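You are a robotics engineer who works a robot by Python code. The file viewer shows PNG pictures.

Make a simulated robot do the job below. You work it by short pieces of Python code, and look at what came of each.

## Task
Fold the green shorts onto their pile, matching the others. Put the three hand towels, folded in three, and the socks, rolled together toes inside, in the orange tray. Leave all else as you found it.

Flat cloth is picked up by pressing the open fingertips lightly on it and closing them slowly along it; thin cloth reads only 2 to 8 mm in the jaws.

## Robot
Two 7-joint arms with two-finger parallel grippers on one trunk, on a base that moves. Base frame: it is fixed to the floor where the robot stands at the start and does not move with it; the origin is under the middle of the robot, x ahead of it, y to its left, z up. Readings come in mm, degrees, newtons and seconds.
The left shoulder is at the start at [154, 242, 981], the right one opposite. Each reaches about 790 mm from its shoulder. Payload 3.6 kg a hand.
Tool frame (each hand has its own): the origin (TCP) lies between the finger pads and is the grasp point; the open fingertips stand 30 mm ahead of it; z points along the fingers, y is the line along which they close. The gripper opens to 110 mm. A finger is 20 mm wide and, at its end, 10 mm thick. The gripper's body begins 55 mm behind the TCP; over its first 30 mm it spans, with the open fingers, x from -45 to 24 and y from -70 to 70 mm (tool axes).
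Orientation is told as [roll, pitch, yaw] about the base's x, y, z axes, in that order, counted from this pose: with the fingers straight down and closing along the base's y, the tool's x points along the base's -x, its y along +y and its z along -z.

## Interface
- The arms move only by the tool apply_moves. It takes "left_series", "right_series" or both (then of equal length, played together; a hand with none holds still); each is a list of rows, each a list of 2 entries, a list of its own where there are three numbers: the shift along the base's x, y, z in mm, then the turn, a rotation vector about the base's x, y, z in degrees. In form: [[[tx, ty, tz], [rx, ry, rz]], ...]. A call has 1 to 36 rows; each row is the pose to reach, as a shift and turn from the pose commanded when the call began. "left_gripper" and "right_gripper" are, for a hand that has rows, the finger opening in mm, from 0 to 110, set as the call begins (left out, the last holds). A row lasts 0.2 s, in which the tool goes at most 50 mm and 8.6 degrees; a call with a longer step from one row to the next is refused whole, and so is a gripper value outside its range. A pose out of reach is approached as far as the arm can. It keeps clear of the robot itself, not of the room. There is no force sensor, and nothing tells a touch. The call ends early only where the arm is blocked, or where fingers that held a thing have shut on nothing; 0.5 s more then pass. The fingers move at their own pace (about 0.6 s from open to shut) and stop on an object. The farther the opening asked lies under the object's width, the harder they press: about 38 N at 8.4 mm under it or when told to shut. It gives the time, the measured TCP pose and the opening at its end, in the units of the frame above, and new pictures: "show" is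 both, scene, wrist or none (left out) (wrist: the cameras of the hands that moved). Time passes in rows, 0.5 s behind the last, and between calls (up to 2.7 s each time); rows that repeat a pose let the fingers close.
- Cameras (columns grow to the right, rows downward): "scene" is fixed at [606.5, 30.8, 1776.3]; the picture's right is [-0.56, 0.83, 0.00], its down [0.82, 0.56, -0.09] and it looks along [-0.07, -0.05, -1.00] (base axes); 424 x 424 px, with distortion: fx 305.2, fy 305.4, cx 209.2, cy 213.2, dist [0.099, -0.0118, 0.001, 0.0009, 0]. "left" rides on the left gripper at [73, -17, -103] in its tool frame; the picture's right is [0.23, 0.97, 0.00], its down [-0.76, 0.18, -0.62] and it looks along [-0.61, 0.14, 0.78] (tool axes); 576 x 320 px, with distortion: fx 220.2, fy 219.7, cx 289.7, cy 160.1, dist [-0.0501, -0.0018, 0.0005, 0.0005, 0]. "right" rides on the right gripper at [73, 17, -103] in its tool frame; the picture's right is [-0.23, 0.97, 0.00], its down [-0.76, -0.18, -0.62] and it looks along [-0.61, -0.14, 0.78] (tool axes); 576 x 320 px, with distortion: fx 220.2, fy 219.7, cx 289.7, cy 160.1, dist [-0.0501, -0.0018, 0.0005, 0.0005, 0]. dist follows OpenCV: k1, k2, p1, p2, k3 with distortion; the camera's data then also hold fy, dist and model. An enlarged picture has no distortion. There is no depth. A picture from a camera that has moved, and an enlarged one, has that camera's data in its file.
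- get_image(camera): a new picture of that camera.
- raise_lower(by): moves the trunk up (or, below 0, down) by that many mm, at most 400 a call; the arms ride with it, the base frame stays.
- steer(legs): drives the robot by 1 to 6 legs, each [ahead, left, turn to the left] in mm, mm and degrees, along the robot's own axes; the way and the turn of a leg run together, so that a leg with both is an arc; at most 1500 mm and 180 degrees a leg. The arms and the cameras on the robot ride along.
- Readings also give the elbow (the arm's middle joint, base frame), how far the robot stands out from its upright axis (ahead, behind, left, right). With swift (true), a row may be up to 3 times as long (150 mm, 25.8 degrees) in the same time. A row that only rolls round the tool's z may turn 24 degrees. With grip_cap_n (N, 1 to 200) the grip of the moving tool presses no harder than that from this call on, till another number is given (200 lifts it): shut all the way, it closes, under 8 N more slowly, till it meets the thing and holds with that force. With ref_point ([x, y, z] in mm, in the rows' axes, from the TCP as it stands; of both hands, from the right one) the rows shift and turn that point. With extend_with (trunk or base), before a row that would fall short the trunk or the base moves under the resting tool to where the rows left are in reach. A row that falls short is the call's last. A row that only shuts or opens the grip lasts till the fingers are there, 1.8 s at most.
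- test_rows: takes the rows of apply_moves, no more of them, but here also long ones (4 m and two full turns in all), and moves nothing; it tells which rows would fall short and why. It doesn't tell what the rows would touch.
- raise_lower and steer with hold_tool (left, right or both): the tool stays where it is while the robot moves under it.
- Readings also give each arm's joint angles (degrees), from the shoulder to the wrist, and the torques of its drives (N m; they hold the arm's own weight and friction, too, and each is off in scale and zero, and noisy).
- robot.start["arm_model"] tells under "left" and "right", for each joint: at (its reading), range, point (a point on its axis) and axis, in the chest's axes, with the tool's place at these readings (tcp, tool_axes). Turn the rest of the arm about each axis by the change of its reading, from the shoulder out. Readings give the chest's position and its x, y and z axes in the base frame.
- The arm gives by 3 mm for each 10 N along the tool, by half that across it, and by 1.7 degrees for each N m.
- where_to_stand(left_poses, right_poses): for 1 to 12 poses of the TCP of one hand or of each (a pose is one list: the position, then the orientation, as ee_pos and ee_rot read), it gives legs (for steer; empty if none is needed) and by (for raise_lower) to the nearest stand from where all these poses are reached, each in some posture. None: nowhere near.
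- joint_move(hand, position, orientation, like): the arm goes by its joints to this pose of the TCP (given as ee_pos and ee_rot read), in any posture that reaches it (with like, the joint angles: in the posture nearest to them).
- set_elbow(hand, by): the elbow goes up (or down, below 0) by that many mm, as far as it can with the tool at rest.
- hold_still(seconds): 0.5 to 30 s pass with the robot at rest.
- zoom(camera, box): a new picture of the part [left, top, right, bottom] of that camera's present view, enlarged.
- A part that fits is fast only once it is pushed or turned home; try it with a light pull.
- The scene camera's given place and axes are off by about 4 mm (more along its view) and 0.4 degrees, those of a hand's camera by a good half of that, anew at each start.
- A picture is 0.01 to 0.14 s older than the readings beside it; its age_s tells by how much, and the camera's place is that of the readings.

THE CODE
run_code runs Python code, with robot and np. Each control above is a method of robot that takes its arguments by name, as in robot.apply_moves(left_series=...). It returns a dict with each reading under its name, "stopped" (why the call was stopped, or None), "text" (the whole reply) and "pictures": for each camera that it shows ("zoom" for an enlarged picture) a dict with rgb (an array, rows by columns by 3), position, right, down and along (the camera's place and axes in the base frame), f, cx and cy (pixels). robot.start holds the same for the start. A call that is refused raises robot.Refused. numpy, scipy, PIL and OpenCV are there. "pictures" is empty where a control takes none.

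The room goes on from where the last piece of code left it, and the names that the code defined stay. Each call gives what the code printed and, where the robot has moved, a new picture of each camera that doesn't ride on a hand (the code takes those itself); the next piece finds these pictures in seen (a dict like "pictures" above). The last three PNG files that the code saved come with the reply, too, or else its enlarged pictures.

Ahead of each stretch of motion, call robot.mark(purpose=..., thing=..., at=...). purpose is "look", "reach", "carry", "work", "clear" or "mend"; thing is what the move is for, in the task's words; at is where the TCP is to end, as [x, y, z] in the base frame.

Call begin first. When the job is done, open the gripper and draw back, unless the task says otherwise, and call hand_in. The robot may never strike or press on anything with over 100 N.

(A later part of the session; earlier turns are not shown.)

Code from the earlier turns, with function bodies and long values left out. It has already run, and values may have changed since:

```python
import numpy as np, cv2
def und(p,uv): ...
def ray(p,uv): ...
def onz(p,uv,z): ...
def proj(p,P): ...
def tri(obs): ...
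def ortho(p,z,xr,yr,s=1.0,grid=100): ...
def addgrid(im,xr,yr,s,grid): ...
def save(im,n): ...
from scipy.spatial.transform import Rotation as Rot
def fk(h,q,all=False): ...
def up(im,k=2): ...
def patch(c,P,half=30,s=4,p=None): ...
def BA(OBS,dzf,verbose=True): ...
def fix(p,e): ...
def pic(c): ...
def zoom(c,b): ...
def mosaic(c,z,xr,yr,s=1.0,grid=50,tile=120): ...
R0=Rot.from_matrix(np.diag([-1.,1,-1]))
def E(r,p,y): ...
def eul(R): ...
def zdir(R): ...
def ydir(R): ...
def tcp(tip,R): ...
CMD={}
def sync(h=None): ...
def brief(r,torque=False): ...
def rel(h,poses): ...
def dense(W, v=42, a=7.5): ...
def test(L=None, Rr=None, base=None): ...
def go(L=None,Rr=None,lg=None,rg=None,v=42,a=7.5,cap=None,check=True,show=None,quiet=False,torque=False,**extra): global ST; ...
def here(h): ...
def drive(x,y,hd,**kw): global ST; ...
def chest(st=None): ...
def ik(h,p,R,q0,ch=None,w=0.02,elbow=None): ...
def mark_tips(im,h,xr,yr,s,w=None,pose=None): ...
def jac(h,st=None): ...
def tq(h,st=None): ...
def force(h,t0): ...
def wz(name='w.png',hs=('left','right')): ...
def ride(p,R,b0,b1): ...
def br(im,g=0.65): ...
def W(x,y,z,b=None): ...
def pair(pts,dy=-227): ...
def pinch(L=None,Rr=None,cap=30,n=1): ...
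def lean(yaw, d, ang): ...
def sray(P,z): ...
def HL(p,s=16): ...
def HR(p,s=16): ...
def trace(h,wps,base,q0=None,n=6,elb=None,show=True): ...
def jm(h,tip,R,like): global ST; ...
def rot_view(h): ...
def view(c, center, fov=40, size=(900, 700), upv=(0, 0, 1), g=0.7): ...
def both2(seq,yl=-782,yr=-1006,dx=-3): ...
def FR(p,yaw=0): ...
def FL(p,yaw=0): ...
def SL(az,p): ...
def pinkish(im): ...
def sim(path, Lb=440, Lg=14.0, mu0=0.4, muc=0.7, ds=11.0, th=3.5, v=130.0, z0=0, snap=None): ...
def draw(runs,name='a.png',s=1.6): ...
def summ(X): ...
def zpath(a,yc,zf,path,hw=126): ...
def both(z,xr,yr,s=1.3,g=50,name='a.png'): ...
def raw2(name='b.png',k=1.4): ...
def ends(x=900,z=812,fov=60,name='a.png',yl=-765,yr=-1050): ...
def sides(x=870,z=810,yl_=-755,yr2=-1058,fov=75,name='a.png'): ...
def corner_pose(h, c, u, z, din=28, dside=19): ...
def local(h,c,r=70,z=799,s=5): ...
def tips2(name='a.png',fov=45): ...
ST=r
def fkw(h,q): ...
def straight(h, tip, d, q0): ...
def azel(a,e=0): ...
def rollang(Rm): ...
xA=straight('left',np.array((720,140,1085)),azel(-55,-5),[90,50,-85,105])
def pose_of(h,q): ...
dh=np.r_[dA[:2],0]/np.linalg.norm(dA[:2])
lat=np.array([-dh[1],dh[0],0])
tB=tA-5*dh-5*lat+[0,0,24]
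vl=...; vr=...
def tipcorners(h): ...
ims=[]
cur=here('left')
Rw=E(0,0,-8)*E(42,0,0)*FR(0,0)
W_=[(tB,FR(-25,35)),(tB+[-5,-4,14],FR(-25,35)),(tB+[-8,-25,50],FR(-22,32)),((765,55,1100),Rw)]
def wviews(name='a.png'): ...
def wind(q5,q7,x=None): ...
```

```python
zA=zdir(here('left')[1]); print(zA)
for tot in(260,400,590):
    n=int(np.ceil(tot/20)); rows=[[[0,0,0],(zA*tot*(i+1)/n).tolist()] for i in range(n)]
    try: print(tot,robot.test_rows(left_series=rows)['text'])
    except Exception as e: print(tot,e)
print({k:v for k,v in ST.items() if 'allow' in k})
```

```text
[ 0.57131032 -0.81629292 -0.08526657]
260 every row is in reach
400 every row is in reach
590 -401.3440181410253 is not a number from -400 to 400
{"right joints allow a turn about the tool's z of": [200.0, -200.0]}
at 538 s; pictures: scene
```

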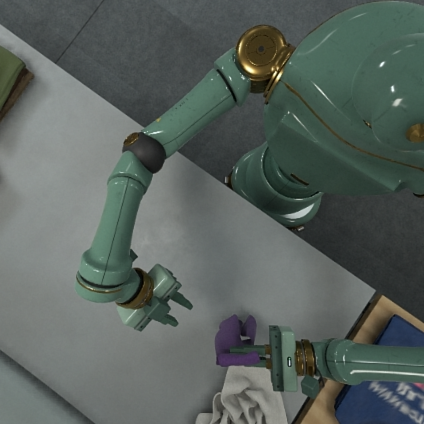

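```python
def roll(h,tot,step=18):
    global ST
    z=zdir(CMD[h][1]); n=int(np.ceil(abs(tot)/step)); rows=[[[0,0,0],(z*tot*(i+1)/n).tolist()] for i in range(n)]
    t=robot.test_rows(**{h+'_series':rows})['text']
    if 'fall short' in t: print('NOT RUN',t); return
    r=robot.apply_moves(**{h+'_series':rows}); ST=r
    if r['stopped']: print(r['text'][-400:]); sync()
    else: CMD[h]=(CMD[h][0],Rot.from_rotvec(np.radians(z*tot))*CMD[h][1])
    brief(r)
roll('left',220)
wviews()
```

```text
t 540.7 stopped None base [147.9, 136.1, 0.0]
  left tip [ 775.7  190.6 1084.4] [82.6, -49.8, -139.4] w 6.9 q [115, 44, -118, 103, 92, 16, -43] 
  right tip [ 765.1   54.8 1099.9] [-0.1, -41.8, 81.8] w 34.0 q [90, 23, -43, 70, 129, -114, 0]
at 542 s; pictures: scene, a.png
```

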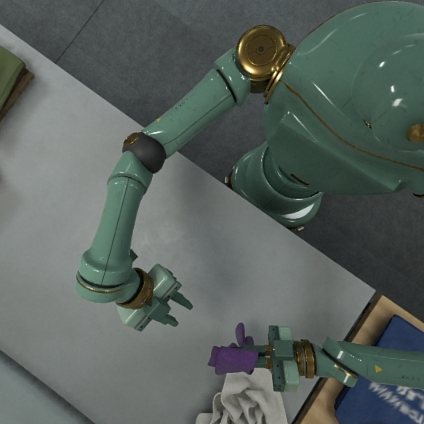

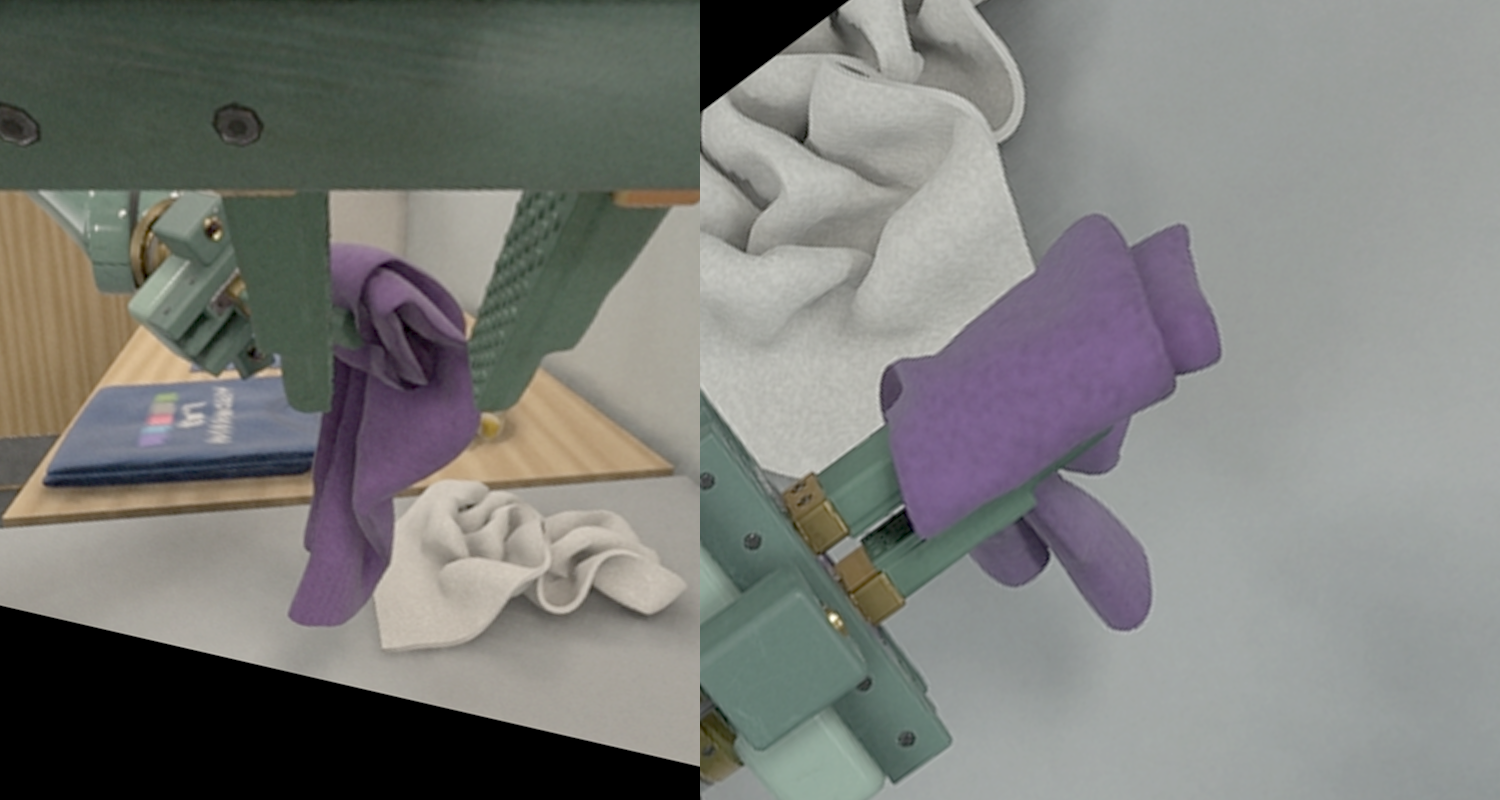

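```python
roll('left',190)
wviews()
```

```text
t 546.0 stopped None base [147.9, 136.1, 0.0]
  left tip [ 775.9  190.8 1084. ] [-83.3, 39.9, 39.2] w 7.0 q [98, 48, -94, 103, 30, 0, -173] 
  right tip [ 765.4   55.1 1099.6] [-0.1, -41.8, 81.8] w 34.0 q [90, 23, -43, 70, 129, -114, 0]
at 547 s; pictures: scene, a.png
```

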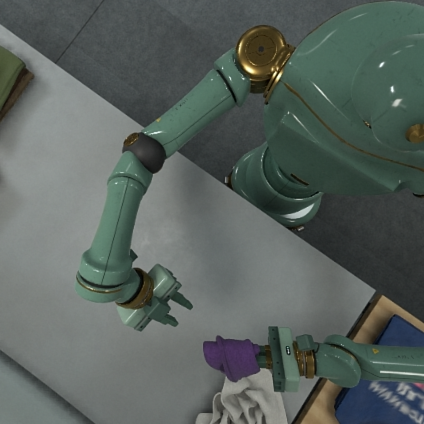

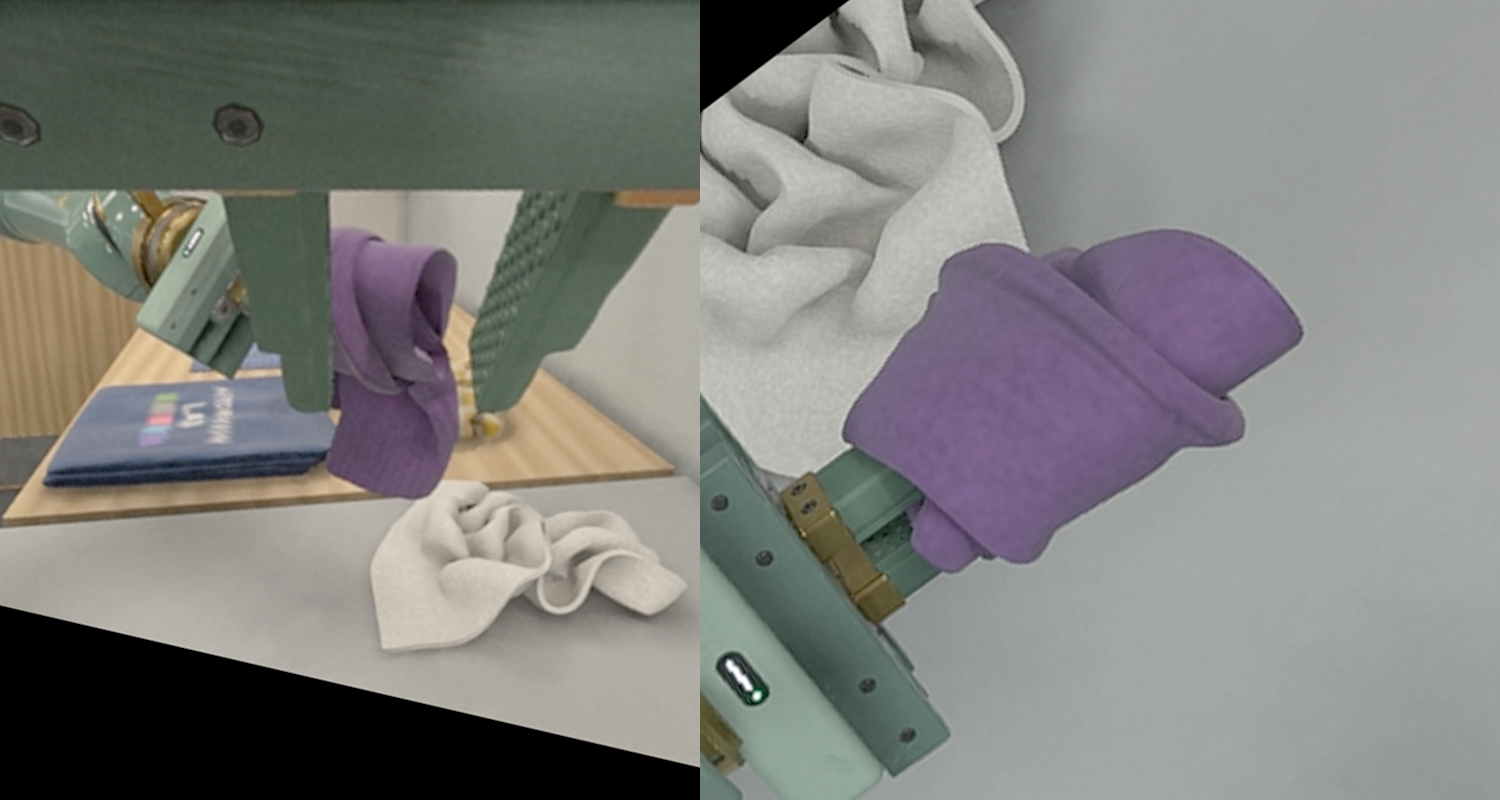

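```python
c=here('left')[0]
vr=view('right',c+[0,0,-25],36,(800,900),g=0.55); vl=view('left',c+[0,0,-10],70,(800,900),g=0.55,upv=tuple((here('left')[1]*R0).as_matrix()[:,0]))
save(np.hstack([vr['rgb'],vl['rgb']]),'a.png')
def onplane(v,uv,p0,n):
    d=ray(v,uv)[0]; o=np.array(v['position']); return o+d*((p0-o)@n)/(d@n)
print(np.round(vr['position']),c)
```

```text
[ 728.  -85. 1150.] [ 775.93930963  190.61121245 1083.64200276]
at 549 s; pictures: a.png
```

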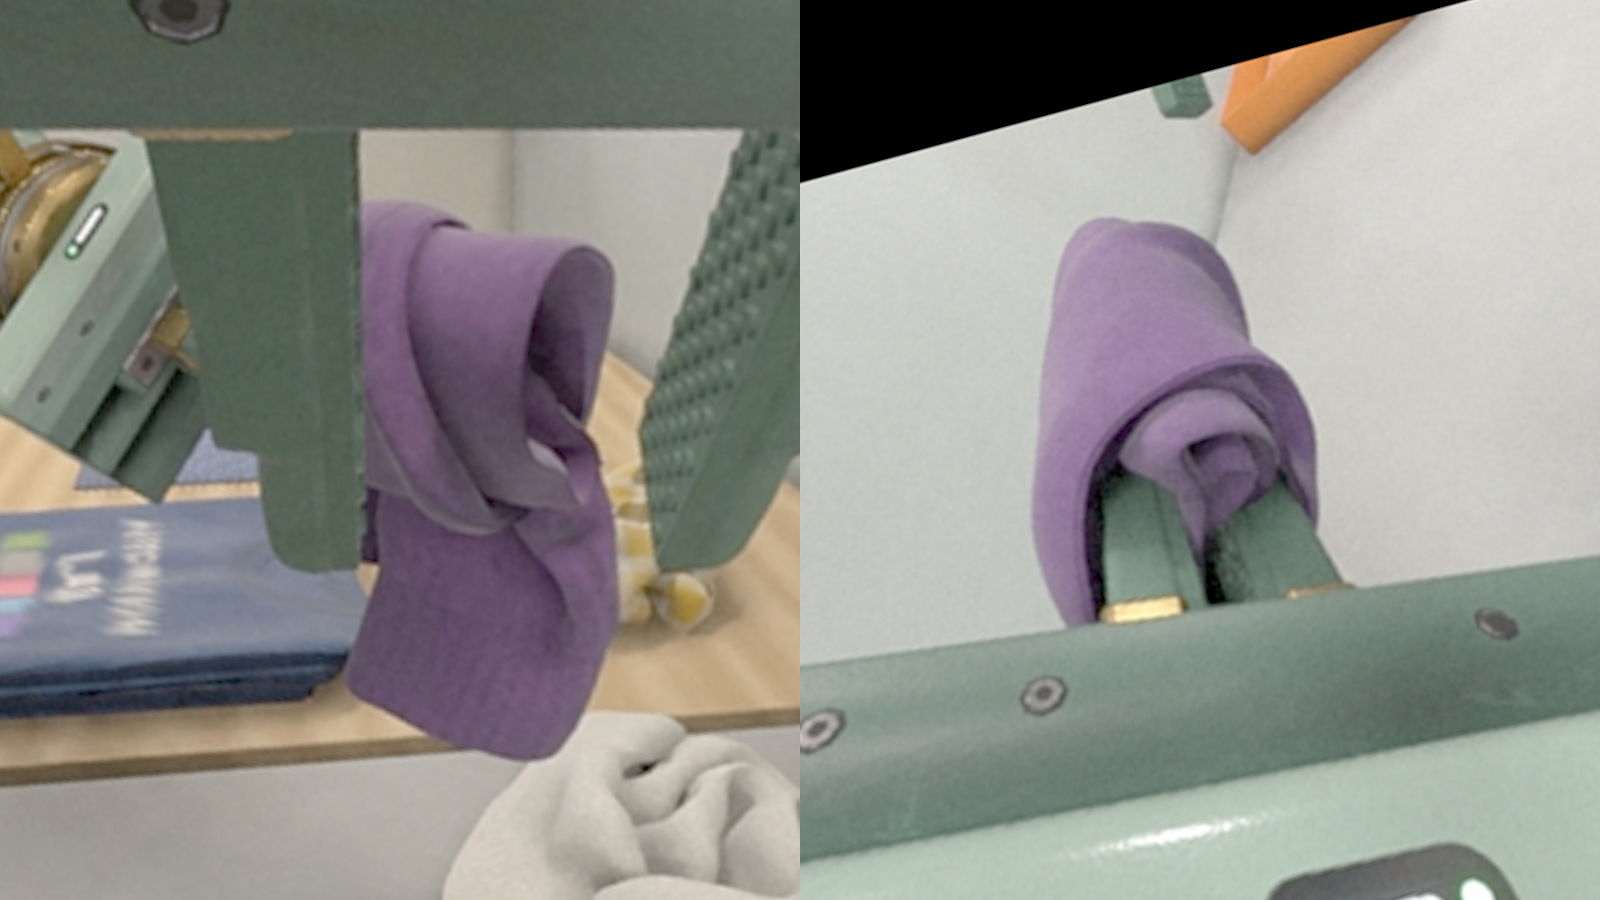

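```python
robot.mark(purpose='mend',thing='socks, tighter start at the toe tips',at=[float(v) for v in tcp(*here('left')).round()])
roll('left',-410,22)
c=here('left')[0]
vr=view('right',c+[0,0,-10],36,(800,900),g=0.55); vl=view('left',c+[0,0,10],70,(800,900),g=0.55)
save(np.hstack([vr['rgb'],vl['rgb']]),'a.png'); wviews('b.png')
```

```text
t 553.9 stopped None base [147.9, 136.1, 0.0]
  left tip [ 775.9  191.2 1084.1] [-1.9, 85.1, 123.1] w 6.6 q [98, 48, -93, 103, 164, 0, 102] 
  right tip [ 765.4   55.  1099.6] [-0.1, -41.8, 81.8] w 34.0 q [90, 23, -43, 70, 129, -114, 0]
at 556 s; pictures: scene, a.png, b.png
```

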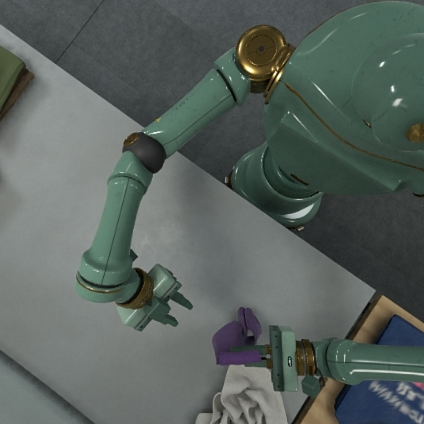

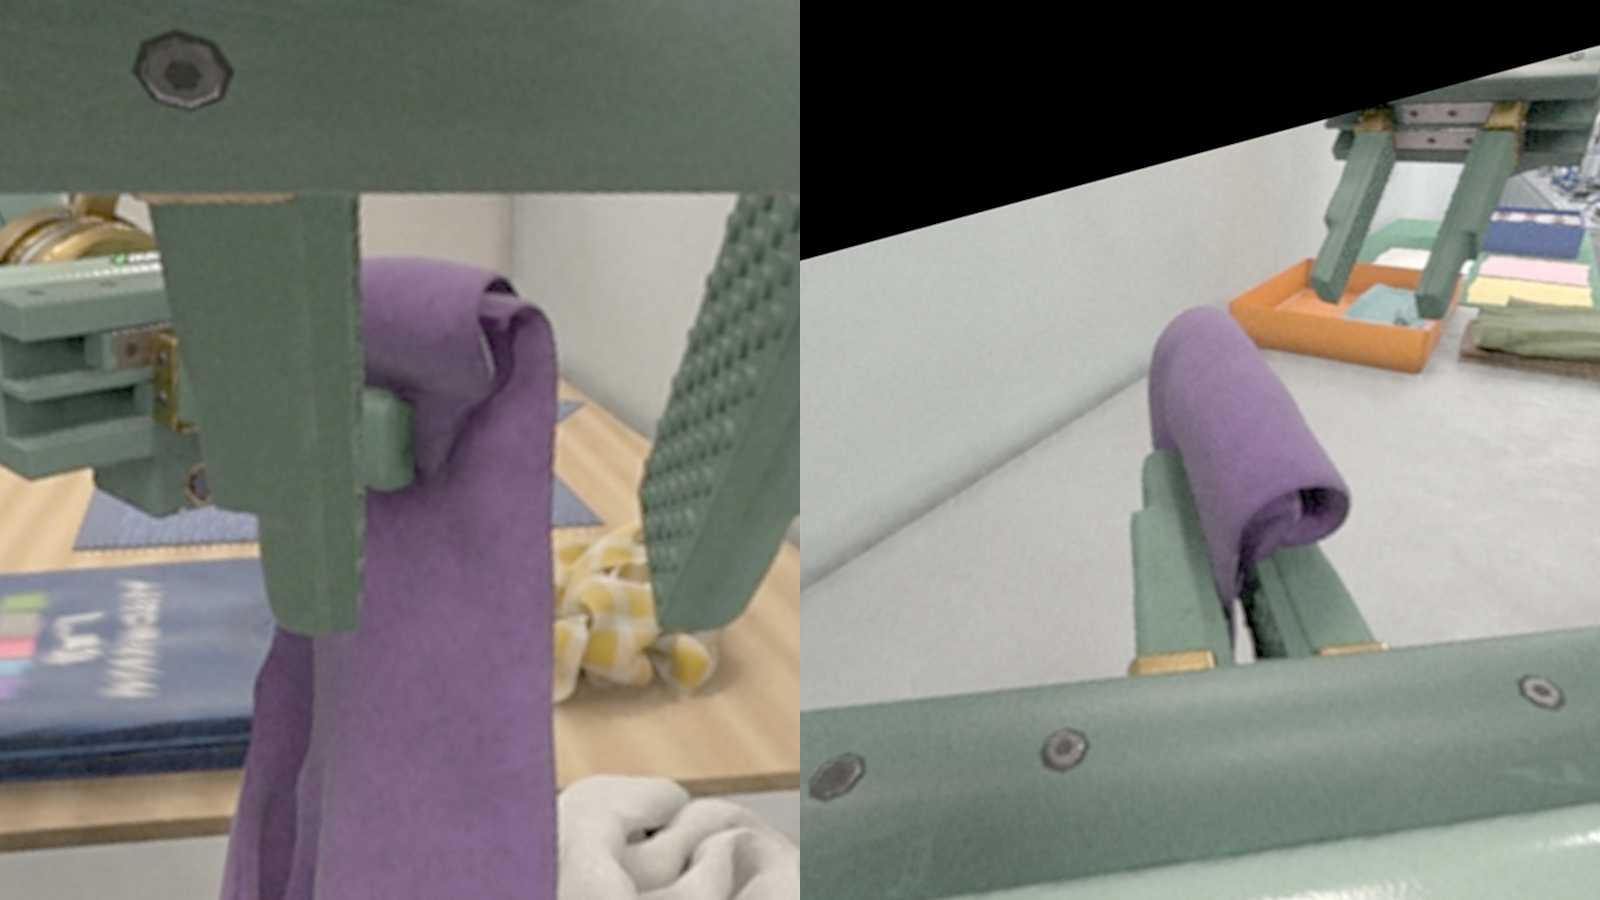

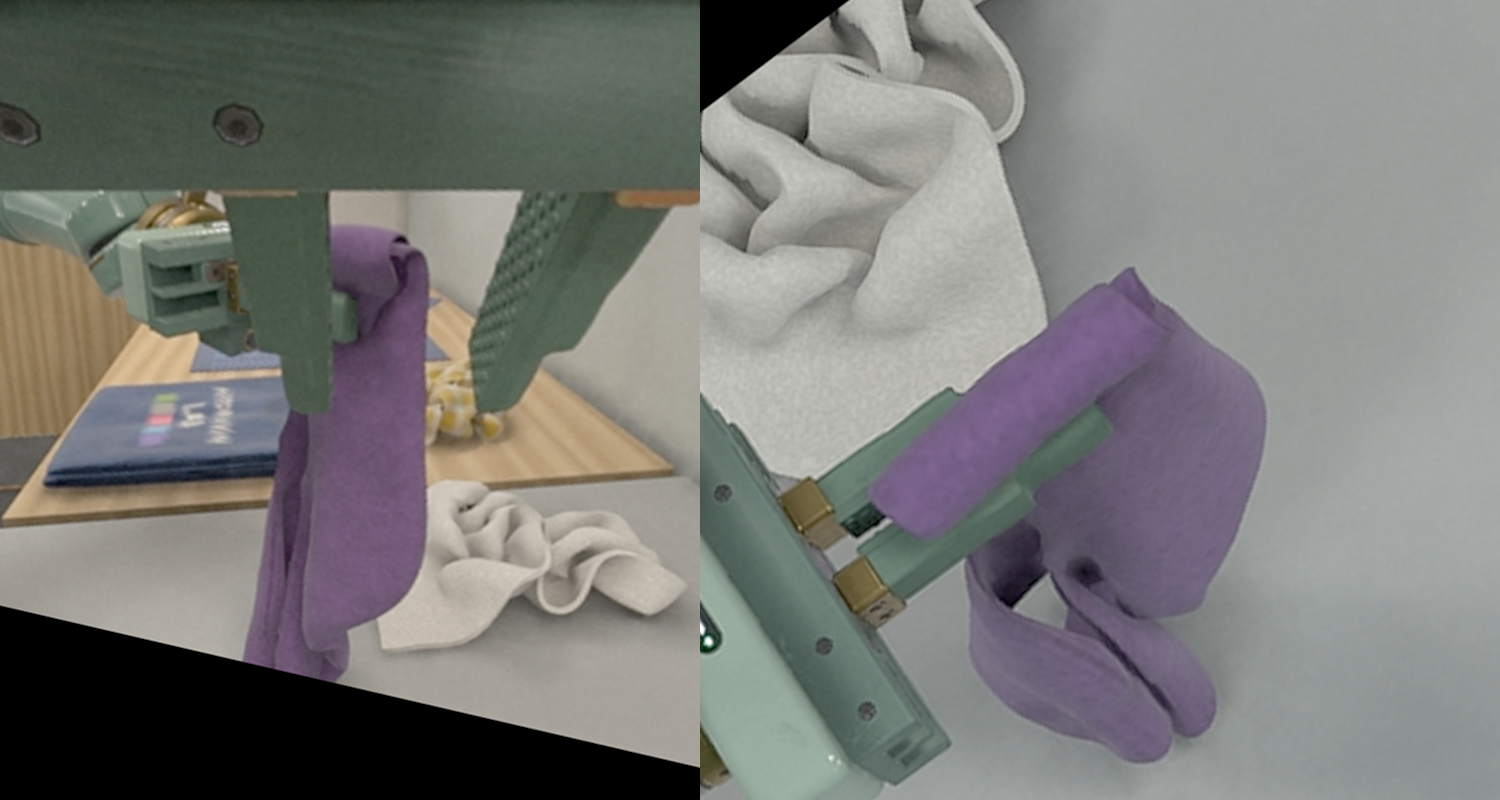

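```python
tA=here('left')[0].copy()
def PA(a_,l_,h_): return tA-a_*dh+l_*lat+[0,0,h_]
Rg=FR(-10,35)
W_=[(PA(-30,-25,75),FR(-12,25)),(PA(4,-4,62),Rg),(PA(4,-3,29),Rg,14)]
print(test(None,W_+[(PA(-68,0,55),Rg),(PA(-68,52,66),Rg),(PA(6,52,66),Rg),(PA(6,-10,58),Rg),(PA(6,-4,15),Rg)]))
go(None,W_,rg=44,v=34,a=8.3)
def hviews(name='a.png',h=10):
    save(np.hstack([view('left',tA+[0,0,h],60,(800,800),g=0.6)['rgb'],view('right',tA+[0,0,h],60,(750,800),g=0.55)['rgb']]),name)
hviews('b.png')
go(None,[(PA(4,-3,29),Rg)]*2,rg=0,cap=30,check=False)
hviews()
```

```text
right hand would fall short: row 2, 4, 5, 6, 7 (row 2: the arm is stretched; short by 27.0 mm and 6.0 degrees; another posture of the arm reaches the last pose; with extend_with the robot looks for a place from which the rows are in reach)
NOT RUN: right hand would fall short: row 8, 9, 10, 11 (row 8: the arm is stretched; short by 6.0 mm and 1.0 degrees; no clear posture reaches the last pose from here; it does with the base 100.0 mm ahead and 0.0 to the left; it does with the tool turned by [9.0, -12.0, 0.0] degrees about the base axes; with extend_with the robot looks for a place from which the rows are in reach)
Traceback (most recent call last):
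  File "code197", line 6, in <module>
    go(None,W_,rg=44,v=34,a=8.3)
    ~~^^^^^^^^^^^^^^^^^^^^^^^^^^
  File "code12", line 59, in go
    if 'fall short' in t: print('NOT RUN:',t); raise RuntimeError('out of reach')
                                               ^^^^^^^^^^^^^^^^^^^^^^^^^^^^^^^^^^
RuntimeError: out of reach
at 559 s; pictures: scene
```

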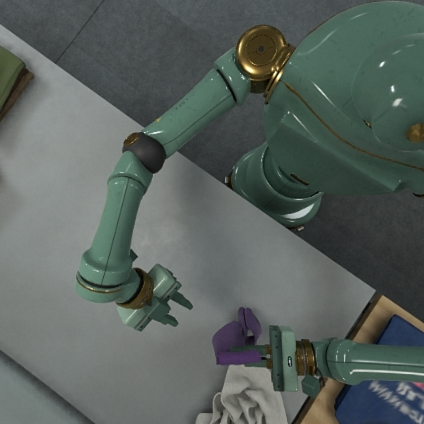

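```python
Rg=FR(-24,35)
W_=[(PA(-30,-28,70),FR(-24,25)),(PA(4,-15,55),Rg),(PA(4,-2,29),Rg,14)]
W2=[(PA(-68,0,55),FR(-30,35)),(PA(-68,52,66),FR(-38,35)),(PA(6,52,66),FR(-38,35)),(PA(6,-10,58),Rg),(PA(6,-4,15),FR(-16,35))]
t=test(None,W_+W2); print(t)
if 'every' in t:
    go(None,W_,rg=44,v=34,a=8.3)
    def hviews(name='a.png',h=10):
        save(np.hstack([view('left',tA+[0,0,h],60,(800,800),g=0.6)['rgb'],view('right',tA+[0,0,h],60,(750,800),g=0.55)['rgb']]),name)
    hviews('b.png')
```

```text
every row is in reach
t 564.8 stopped None base [147.9, 136.1, 0.0]
  left tip [ 775.7  191.3 1084.2] [-2.2, 85.1, 122.8] w 6.6 q [98, 48, -93, 103, 164, 0, 102] 
  right tip [ 771.9  192.7 1111.9] [-24.0, 0.3, 124.7] w 44.0 q [103, -4, -55, 58, 104, -122, -28]
at 565 s; pictures: scene, b.png
```

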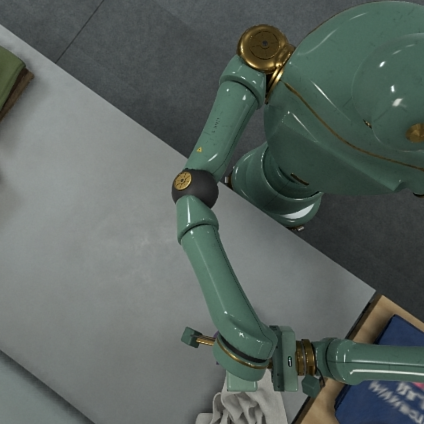

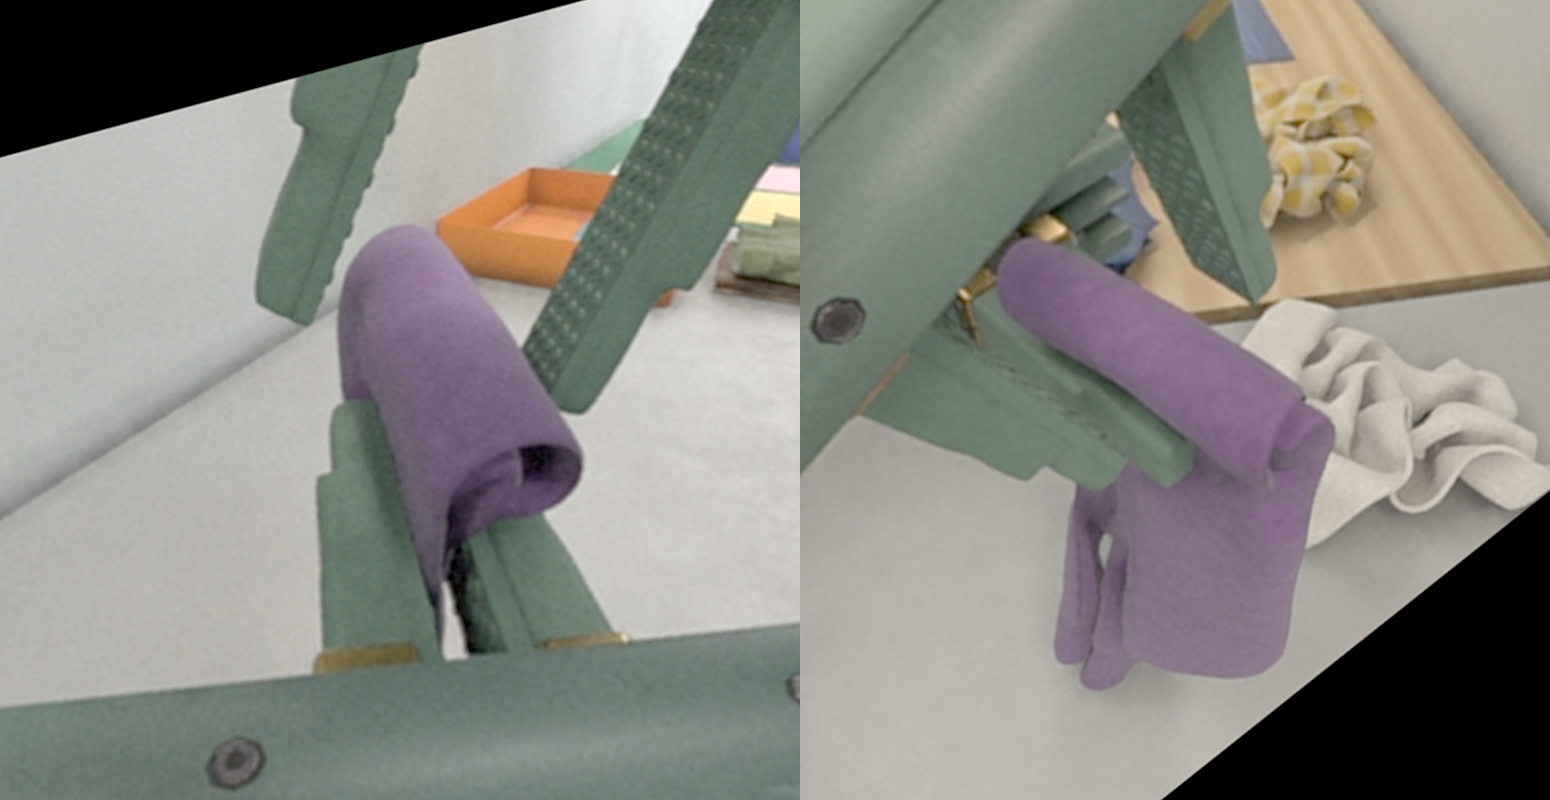

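```python
go(None,[(PA(4,-2,26),Rg)]*3,rg=0,cap=30,check=False)
hviews()
```

```text
t 565.9 stopped None base [147.9, 136.1, 0.0]
  left tip [ 775.7  191.2 1084. ] [-2.1, 85.1, 122.8] w 6.6 q [98, 48, -93, 103, 164, 0, 102] 
  right tip [ 772.3  192.9 1109.4] [-23.8, 0.1, 125.2] w 11.1 q [103, -4, -55, 58, 104, -122, -28]
at 566 s; pictures: scene, a.png
```

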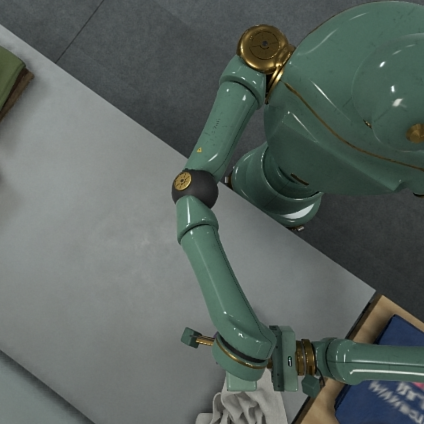

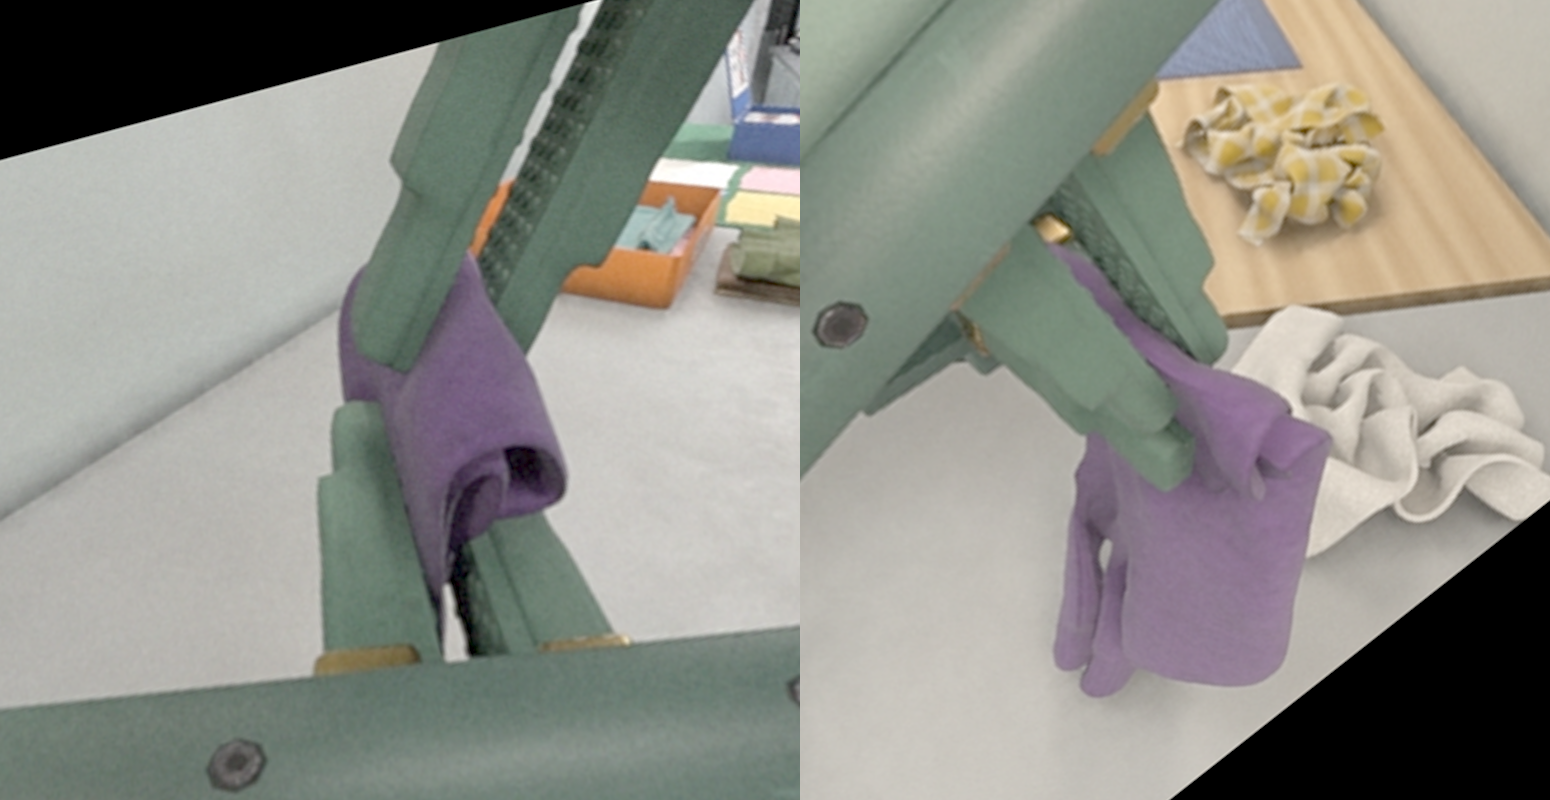

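```python
go(None,[(PA(4,-2,26),Rg)],check=False); assert 3<ST['right_width']<9
cur=(CMD['left'][0]+30*zdir(CMD['left'][1]),CMD['left'][1])
go([cur],None,lg=42,check=False)
W2=[(PA(-30,0,36),FR(-26,35)),(PA(-70,8,50),FR(-31,35)),(PA(-68,52,66),FR(-38,35)),(PA(6,54,66),FR(-38,35)),(PA(7,-8,58),Rg)]
go(None,W2,v=22)
hviews(h=25)
```

```text
t 567.1 stopped None base [147.9, 136.1, 0.0]
  left tip [ 775.6  191.2 1083.9] [-3.1, 85.1, 121.9] w 6.7 q [98, 48, -93, 103, 164, 0, 102] 
  right tip [ 771.9  192.8 1109.3] [-23.9, 0.1, 125.1] w 6.3 q [103, -4, -55, 58, 104, -122, -28] 
t 568.2 stopped None base [147.9, 136.1, 0.0]
  left tip [ 776.1  191.  1083.7] [3.2, 85.1, 128.1] w 41.7 q [98, 48, -93, 103, 165, 0, 102] 
  right tip [ 771.8  192.4 1109.4] [-23.9, 0.1, 125.1] w 6.2 q [103, -4, -55, 58, 104, -122, -28] 
t 571.7 stopped None base [147.9, 136.1, 0.0]
  left tip [ 775.9  190.7 1084. ] [3.1, 85.1, 128.0] w 41.6 q [98, 48, -93, 103, 164, 0, 102] 
  right tip [ 764.9  191.5 1141.7] [-24.2, 0.2, 124.9] w 6.2 q [106, -5, -52, 57, 107, -126, -26]
at 573 s; pictures: scene, a.png
```

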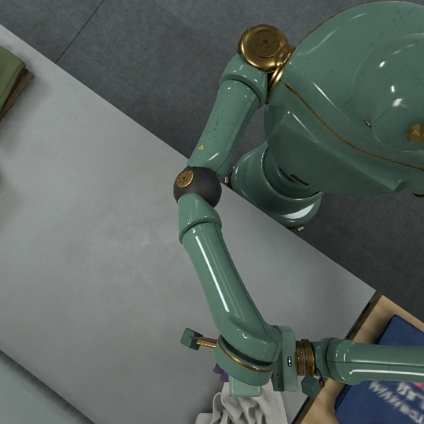

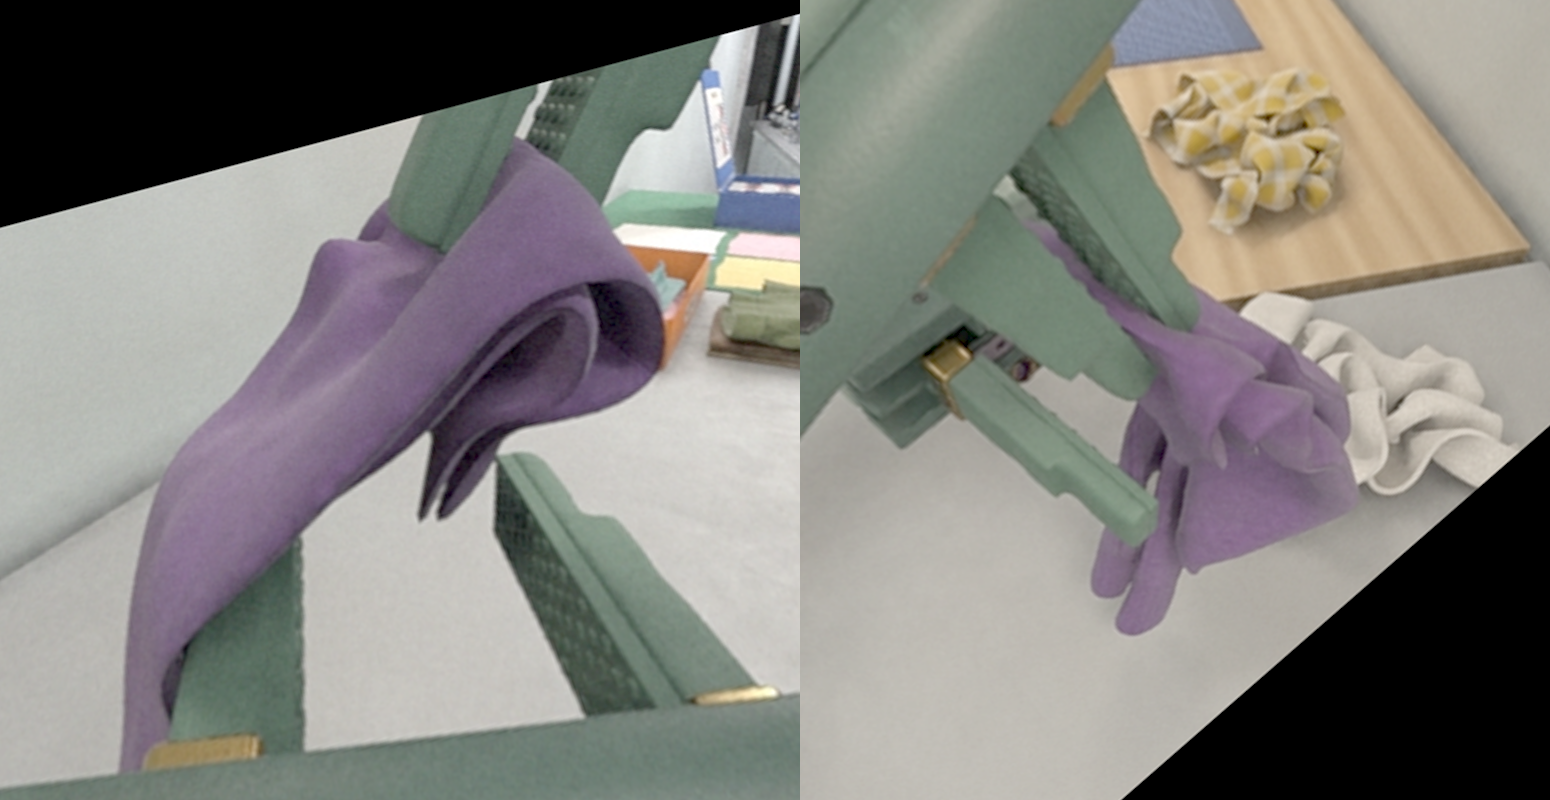

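```python
go(None,[(PA(11,-7,35),FR(-20,35)),(PA(12,-3,18),FR(-16,35))],v=14)
hviews(h=10)
```

```text
t 576.6 stopped None base [147.9, 136.1, 0.0]
  left tip [ 775.9  190.8 1084.1] [3.2, 85.1, 128.2] w 41.7 q [98, 47, -93, 103, 165, 0, 102] 
  right tip [ 766.1  199.  1101.5] [-15.8, 0.2, 125.0] w 6.2 q [106, -11, -54, 43, 108, -128, -30]
at 577 s; pictures: scene, a.png
```

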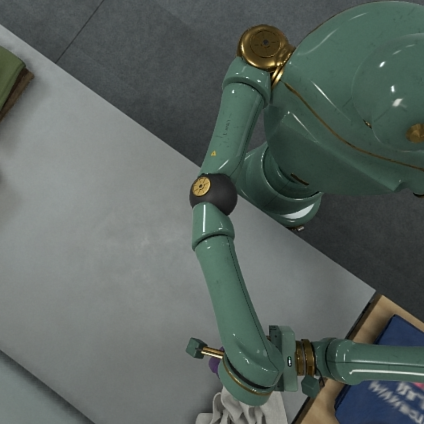

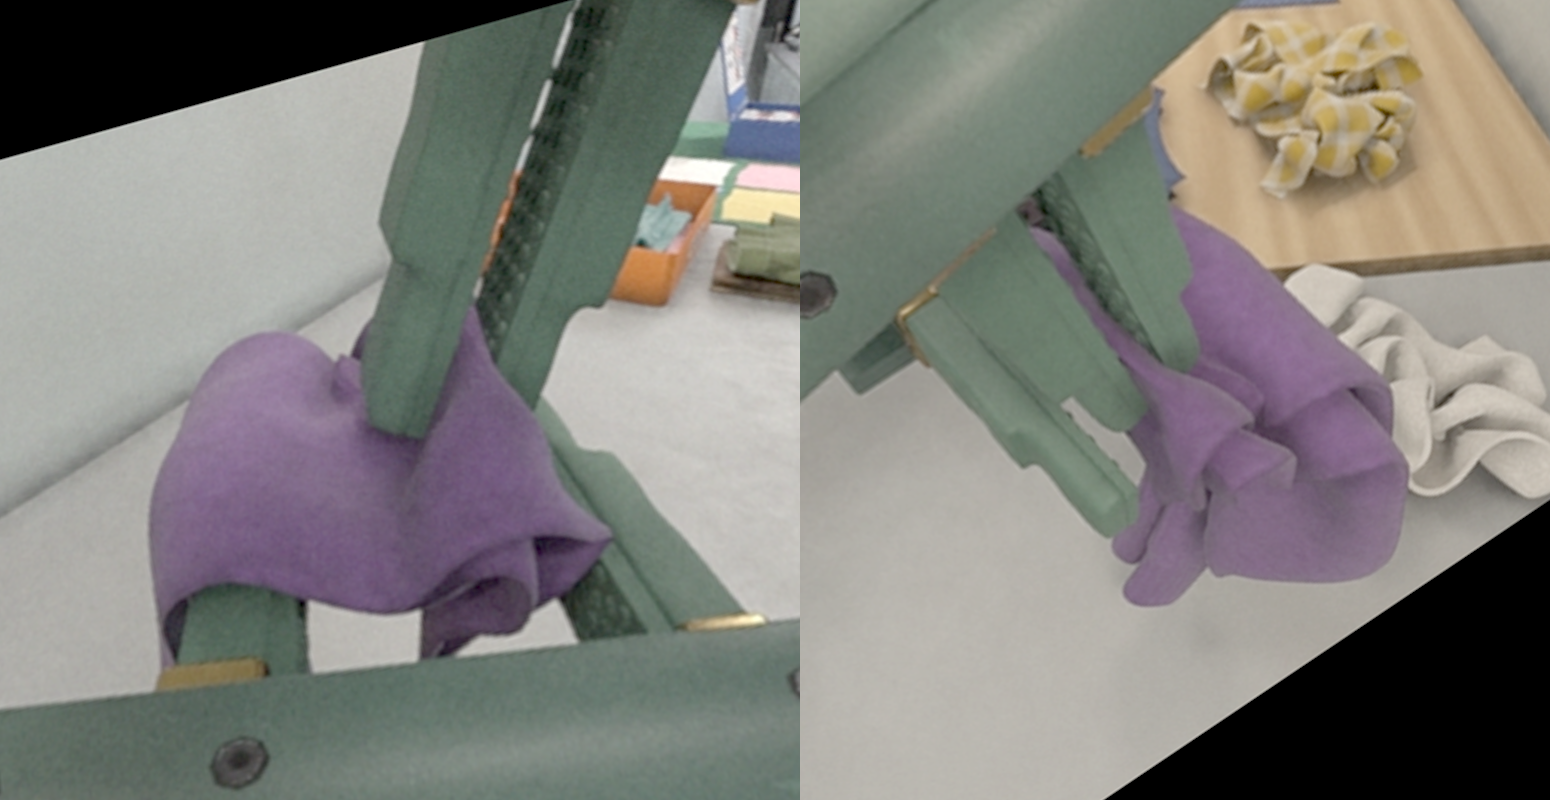

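```python
go([cur]*3,None,lg=0,cap=30,check=False)
go([cur],None,check=False)
hviews(h=10)
```

```text
t 579.6 stopped None base [147.9, 136.1, 0.0]
  left tip [ 775.4  190.  1083.3] [1.8, 85.0, 126.7] w 9.5 q [98, 47, -94, 103, 164, 0, 102] 
  right tip [ 766.6  198.8 1101.4] [-16.1, 0.2, 124.8] w 6.0 q [106, -11, -54, 44, 108, -128, -30] 
t 580.3 stopped None base [147.9, 136.1, 0.0]
  left tip [ 775.2  190.3 1083.3] [2.0, 85.0, 127.0] w 9.5 q [98, 47, -94, 103, 164, 0, 102] 
  right tip [ 766.5  199.1 1101.3] [-16.1, 0.1, 124.8] w 6.0 q [106, -11, -54, 44, 108, -128, -30]
at 580 s; pictures: scene, a.png
```

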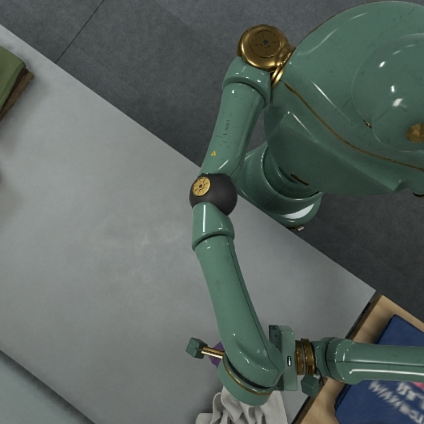

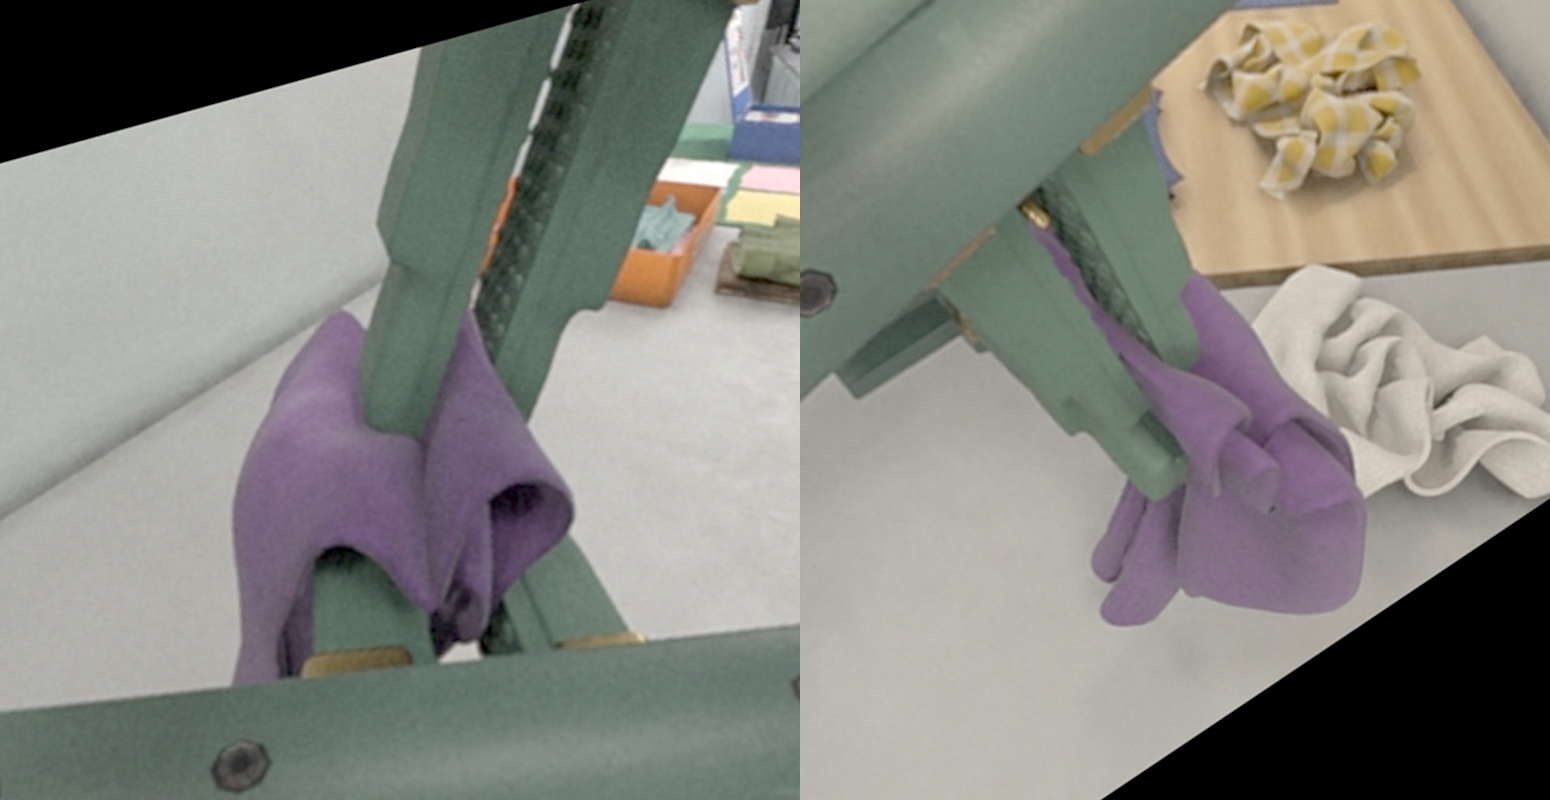

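```python
import inspect
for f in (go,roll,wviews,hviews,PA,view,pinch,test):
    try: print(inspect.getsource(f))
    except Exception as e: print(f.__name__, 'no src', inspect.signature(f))
print(brief)
print(tA,dh,lat)
print(here('left'),here('right'))
print(Rw)
```

```text
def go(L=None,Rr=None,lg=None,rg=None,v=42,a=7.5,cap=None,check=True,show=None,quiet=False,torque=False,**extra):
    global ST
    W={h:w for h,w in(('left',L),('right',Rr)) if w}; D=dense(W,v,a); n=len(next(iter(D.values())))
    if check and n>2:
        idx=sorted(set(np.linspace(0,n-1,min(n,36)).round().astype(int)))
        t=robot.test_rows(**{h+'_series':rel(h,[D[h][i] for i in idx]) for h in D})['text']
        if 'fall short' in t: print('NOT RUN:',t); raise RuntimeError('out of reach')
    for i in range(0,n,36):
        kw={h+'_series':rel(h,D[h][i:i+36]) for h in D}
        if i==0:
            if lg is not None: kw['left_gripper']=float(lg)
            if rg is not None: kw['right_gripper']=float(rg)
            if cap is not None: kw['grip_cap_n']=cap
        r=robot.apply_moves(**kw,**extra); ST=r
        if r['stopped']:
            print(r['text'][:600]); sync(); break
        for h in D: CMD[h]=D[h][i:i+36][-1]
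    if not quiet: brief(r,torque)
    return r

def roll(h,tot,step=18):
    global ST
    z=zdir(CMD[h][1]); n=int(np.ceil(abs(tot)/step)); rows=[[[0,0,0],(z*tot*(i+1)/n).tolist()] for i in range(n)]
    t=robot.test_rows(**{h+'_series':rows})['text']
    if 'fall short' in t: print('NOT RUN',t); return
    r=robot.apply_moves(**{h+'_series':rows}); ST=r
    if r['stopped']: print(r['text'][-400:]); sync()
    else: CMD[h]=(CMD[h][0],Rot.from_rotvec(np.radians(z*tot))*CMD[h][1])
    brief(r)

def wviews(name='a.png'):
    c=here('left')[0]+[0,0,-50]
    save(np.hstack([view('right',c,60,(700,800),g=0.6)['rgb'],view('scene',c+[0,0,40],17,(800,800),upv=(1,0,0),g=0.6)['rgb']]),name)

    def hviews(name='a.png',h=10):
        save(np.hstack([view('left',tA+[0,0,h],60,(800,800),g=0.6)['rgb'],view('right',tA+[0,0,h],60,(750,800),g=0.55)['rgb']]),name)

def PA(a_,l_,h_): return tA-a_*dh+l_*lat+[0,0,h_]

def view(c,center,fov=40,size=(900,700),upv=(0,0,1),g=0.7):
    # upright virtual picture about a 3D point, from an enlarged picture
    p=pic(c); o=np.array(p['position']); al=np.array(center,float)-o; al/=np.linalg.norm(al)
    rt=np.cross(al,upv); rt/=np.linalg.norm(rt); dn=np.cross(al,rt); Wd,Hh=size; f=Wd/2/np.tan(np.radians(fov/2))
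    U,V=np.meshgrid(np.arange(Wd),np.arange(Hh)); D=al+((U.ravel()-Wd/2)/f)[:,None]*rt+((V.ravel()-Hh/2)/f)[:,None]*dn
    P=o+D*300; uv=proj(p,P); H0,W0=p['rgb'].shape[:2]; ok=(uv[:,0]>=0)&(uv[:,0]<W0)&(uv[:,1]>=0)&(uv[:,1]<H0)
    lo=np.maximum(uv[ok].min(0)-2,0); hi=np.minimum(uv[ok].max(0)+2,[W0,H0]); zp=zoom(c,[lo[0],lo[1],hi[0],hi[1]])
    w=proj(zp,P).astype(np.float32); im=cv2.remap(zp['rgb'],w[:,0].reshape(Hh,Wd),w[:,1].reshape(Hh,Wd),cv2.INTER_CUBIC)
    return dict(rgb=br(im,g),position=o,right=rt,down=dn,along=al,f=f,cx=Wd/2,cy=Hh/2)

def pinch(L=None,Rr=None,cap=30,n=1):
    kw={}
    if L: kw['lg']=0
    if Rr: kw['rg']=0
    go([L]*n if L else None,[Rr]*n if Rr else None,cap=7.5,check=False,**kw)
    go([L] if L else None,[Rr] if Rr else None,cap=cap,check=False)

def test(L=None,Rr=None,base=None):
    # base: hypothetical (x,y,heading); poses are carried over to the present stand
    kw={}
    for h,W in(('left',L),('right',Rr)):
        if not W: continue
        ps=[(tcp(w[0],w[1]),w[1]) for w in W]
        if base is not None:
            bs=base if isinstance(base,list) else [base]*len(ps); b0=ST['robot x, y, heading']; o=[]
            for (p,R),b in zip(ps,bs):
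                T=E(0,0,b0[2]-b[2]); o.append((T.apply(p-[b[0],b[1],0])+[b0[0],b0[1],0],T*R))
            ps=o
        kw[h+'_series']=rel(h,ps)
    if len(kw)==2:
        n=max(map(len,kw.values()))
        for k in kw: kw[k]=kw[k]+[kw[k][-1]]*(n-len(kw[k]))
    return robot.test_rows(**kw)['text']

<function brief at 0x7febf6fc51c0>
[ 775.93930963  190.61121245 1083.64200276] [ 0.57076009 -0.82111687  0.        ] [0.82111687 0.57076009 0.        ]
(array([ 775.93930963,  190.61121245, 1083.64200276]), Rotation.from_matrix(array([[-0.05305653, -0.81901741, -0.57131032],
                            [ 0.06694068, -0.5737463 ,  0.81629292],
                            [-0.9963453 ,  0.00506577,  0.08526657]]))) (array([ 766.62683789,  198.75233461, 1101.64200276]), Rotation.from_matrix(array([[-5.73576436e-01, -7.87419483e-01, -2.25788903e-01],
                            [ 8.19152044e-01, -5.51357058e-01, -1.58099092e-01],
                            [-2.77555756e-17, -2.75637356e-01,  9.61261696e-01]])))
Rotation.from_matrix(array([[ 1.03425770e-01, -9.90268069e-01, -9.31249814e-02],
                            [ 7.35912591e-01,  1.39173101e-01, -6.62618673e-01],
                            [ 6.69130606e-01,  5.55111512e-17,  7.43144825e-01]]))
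at 580 s; pictures: none, as the robot has not moved
```

```python
hviews('a.png'); wviews('b.png')
```

```text
at 580 s; pictures: a.png, b.png
```

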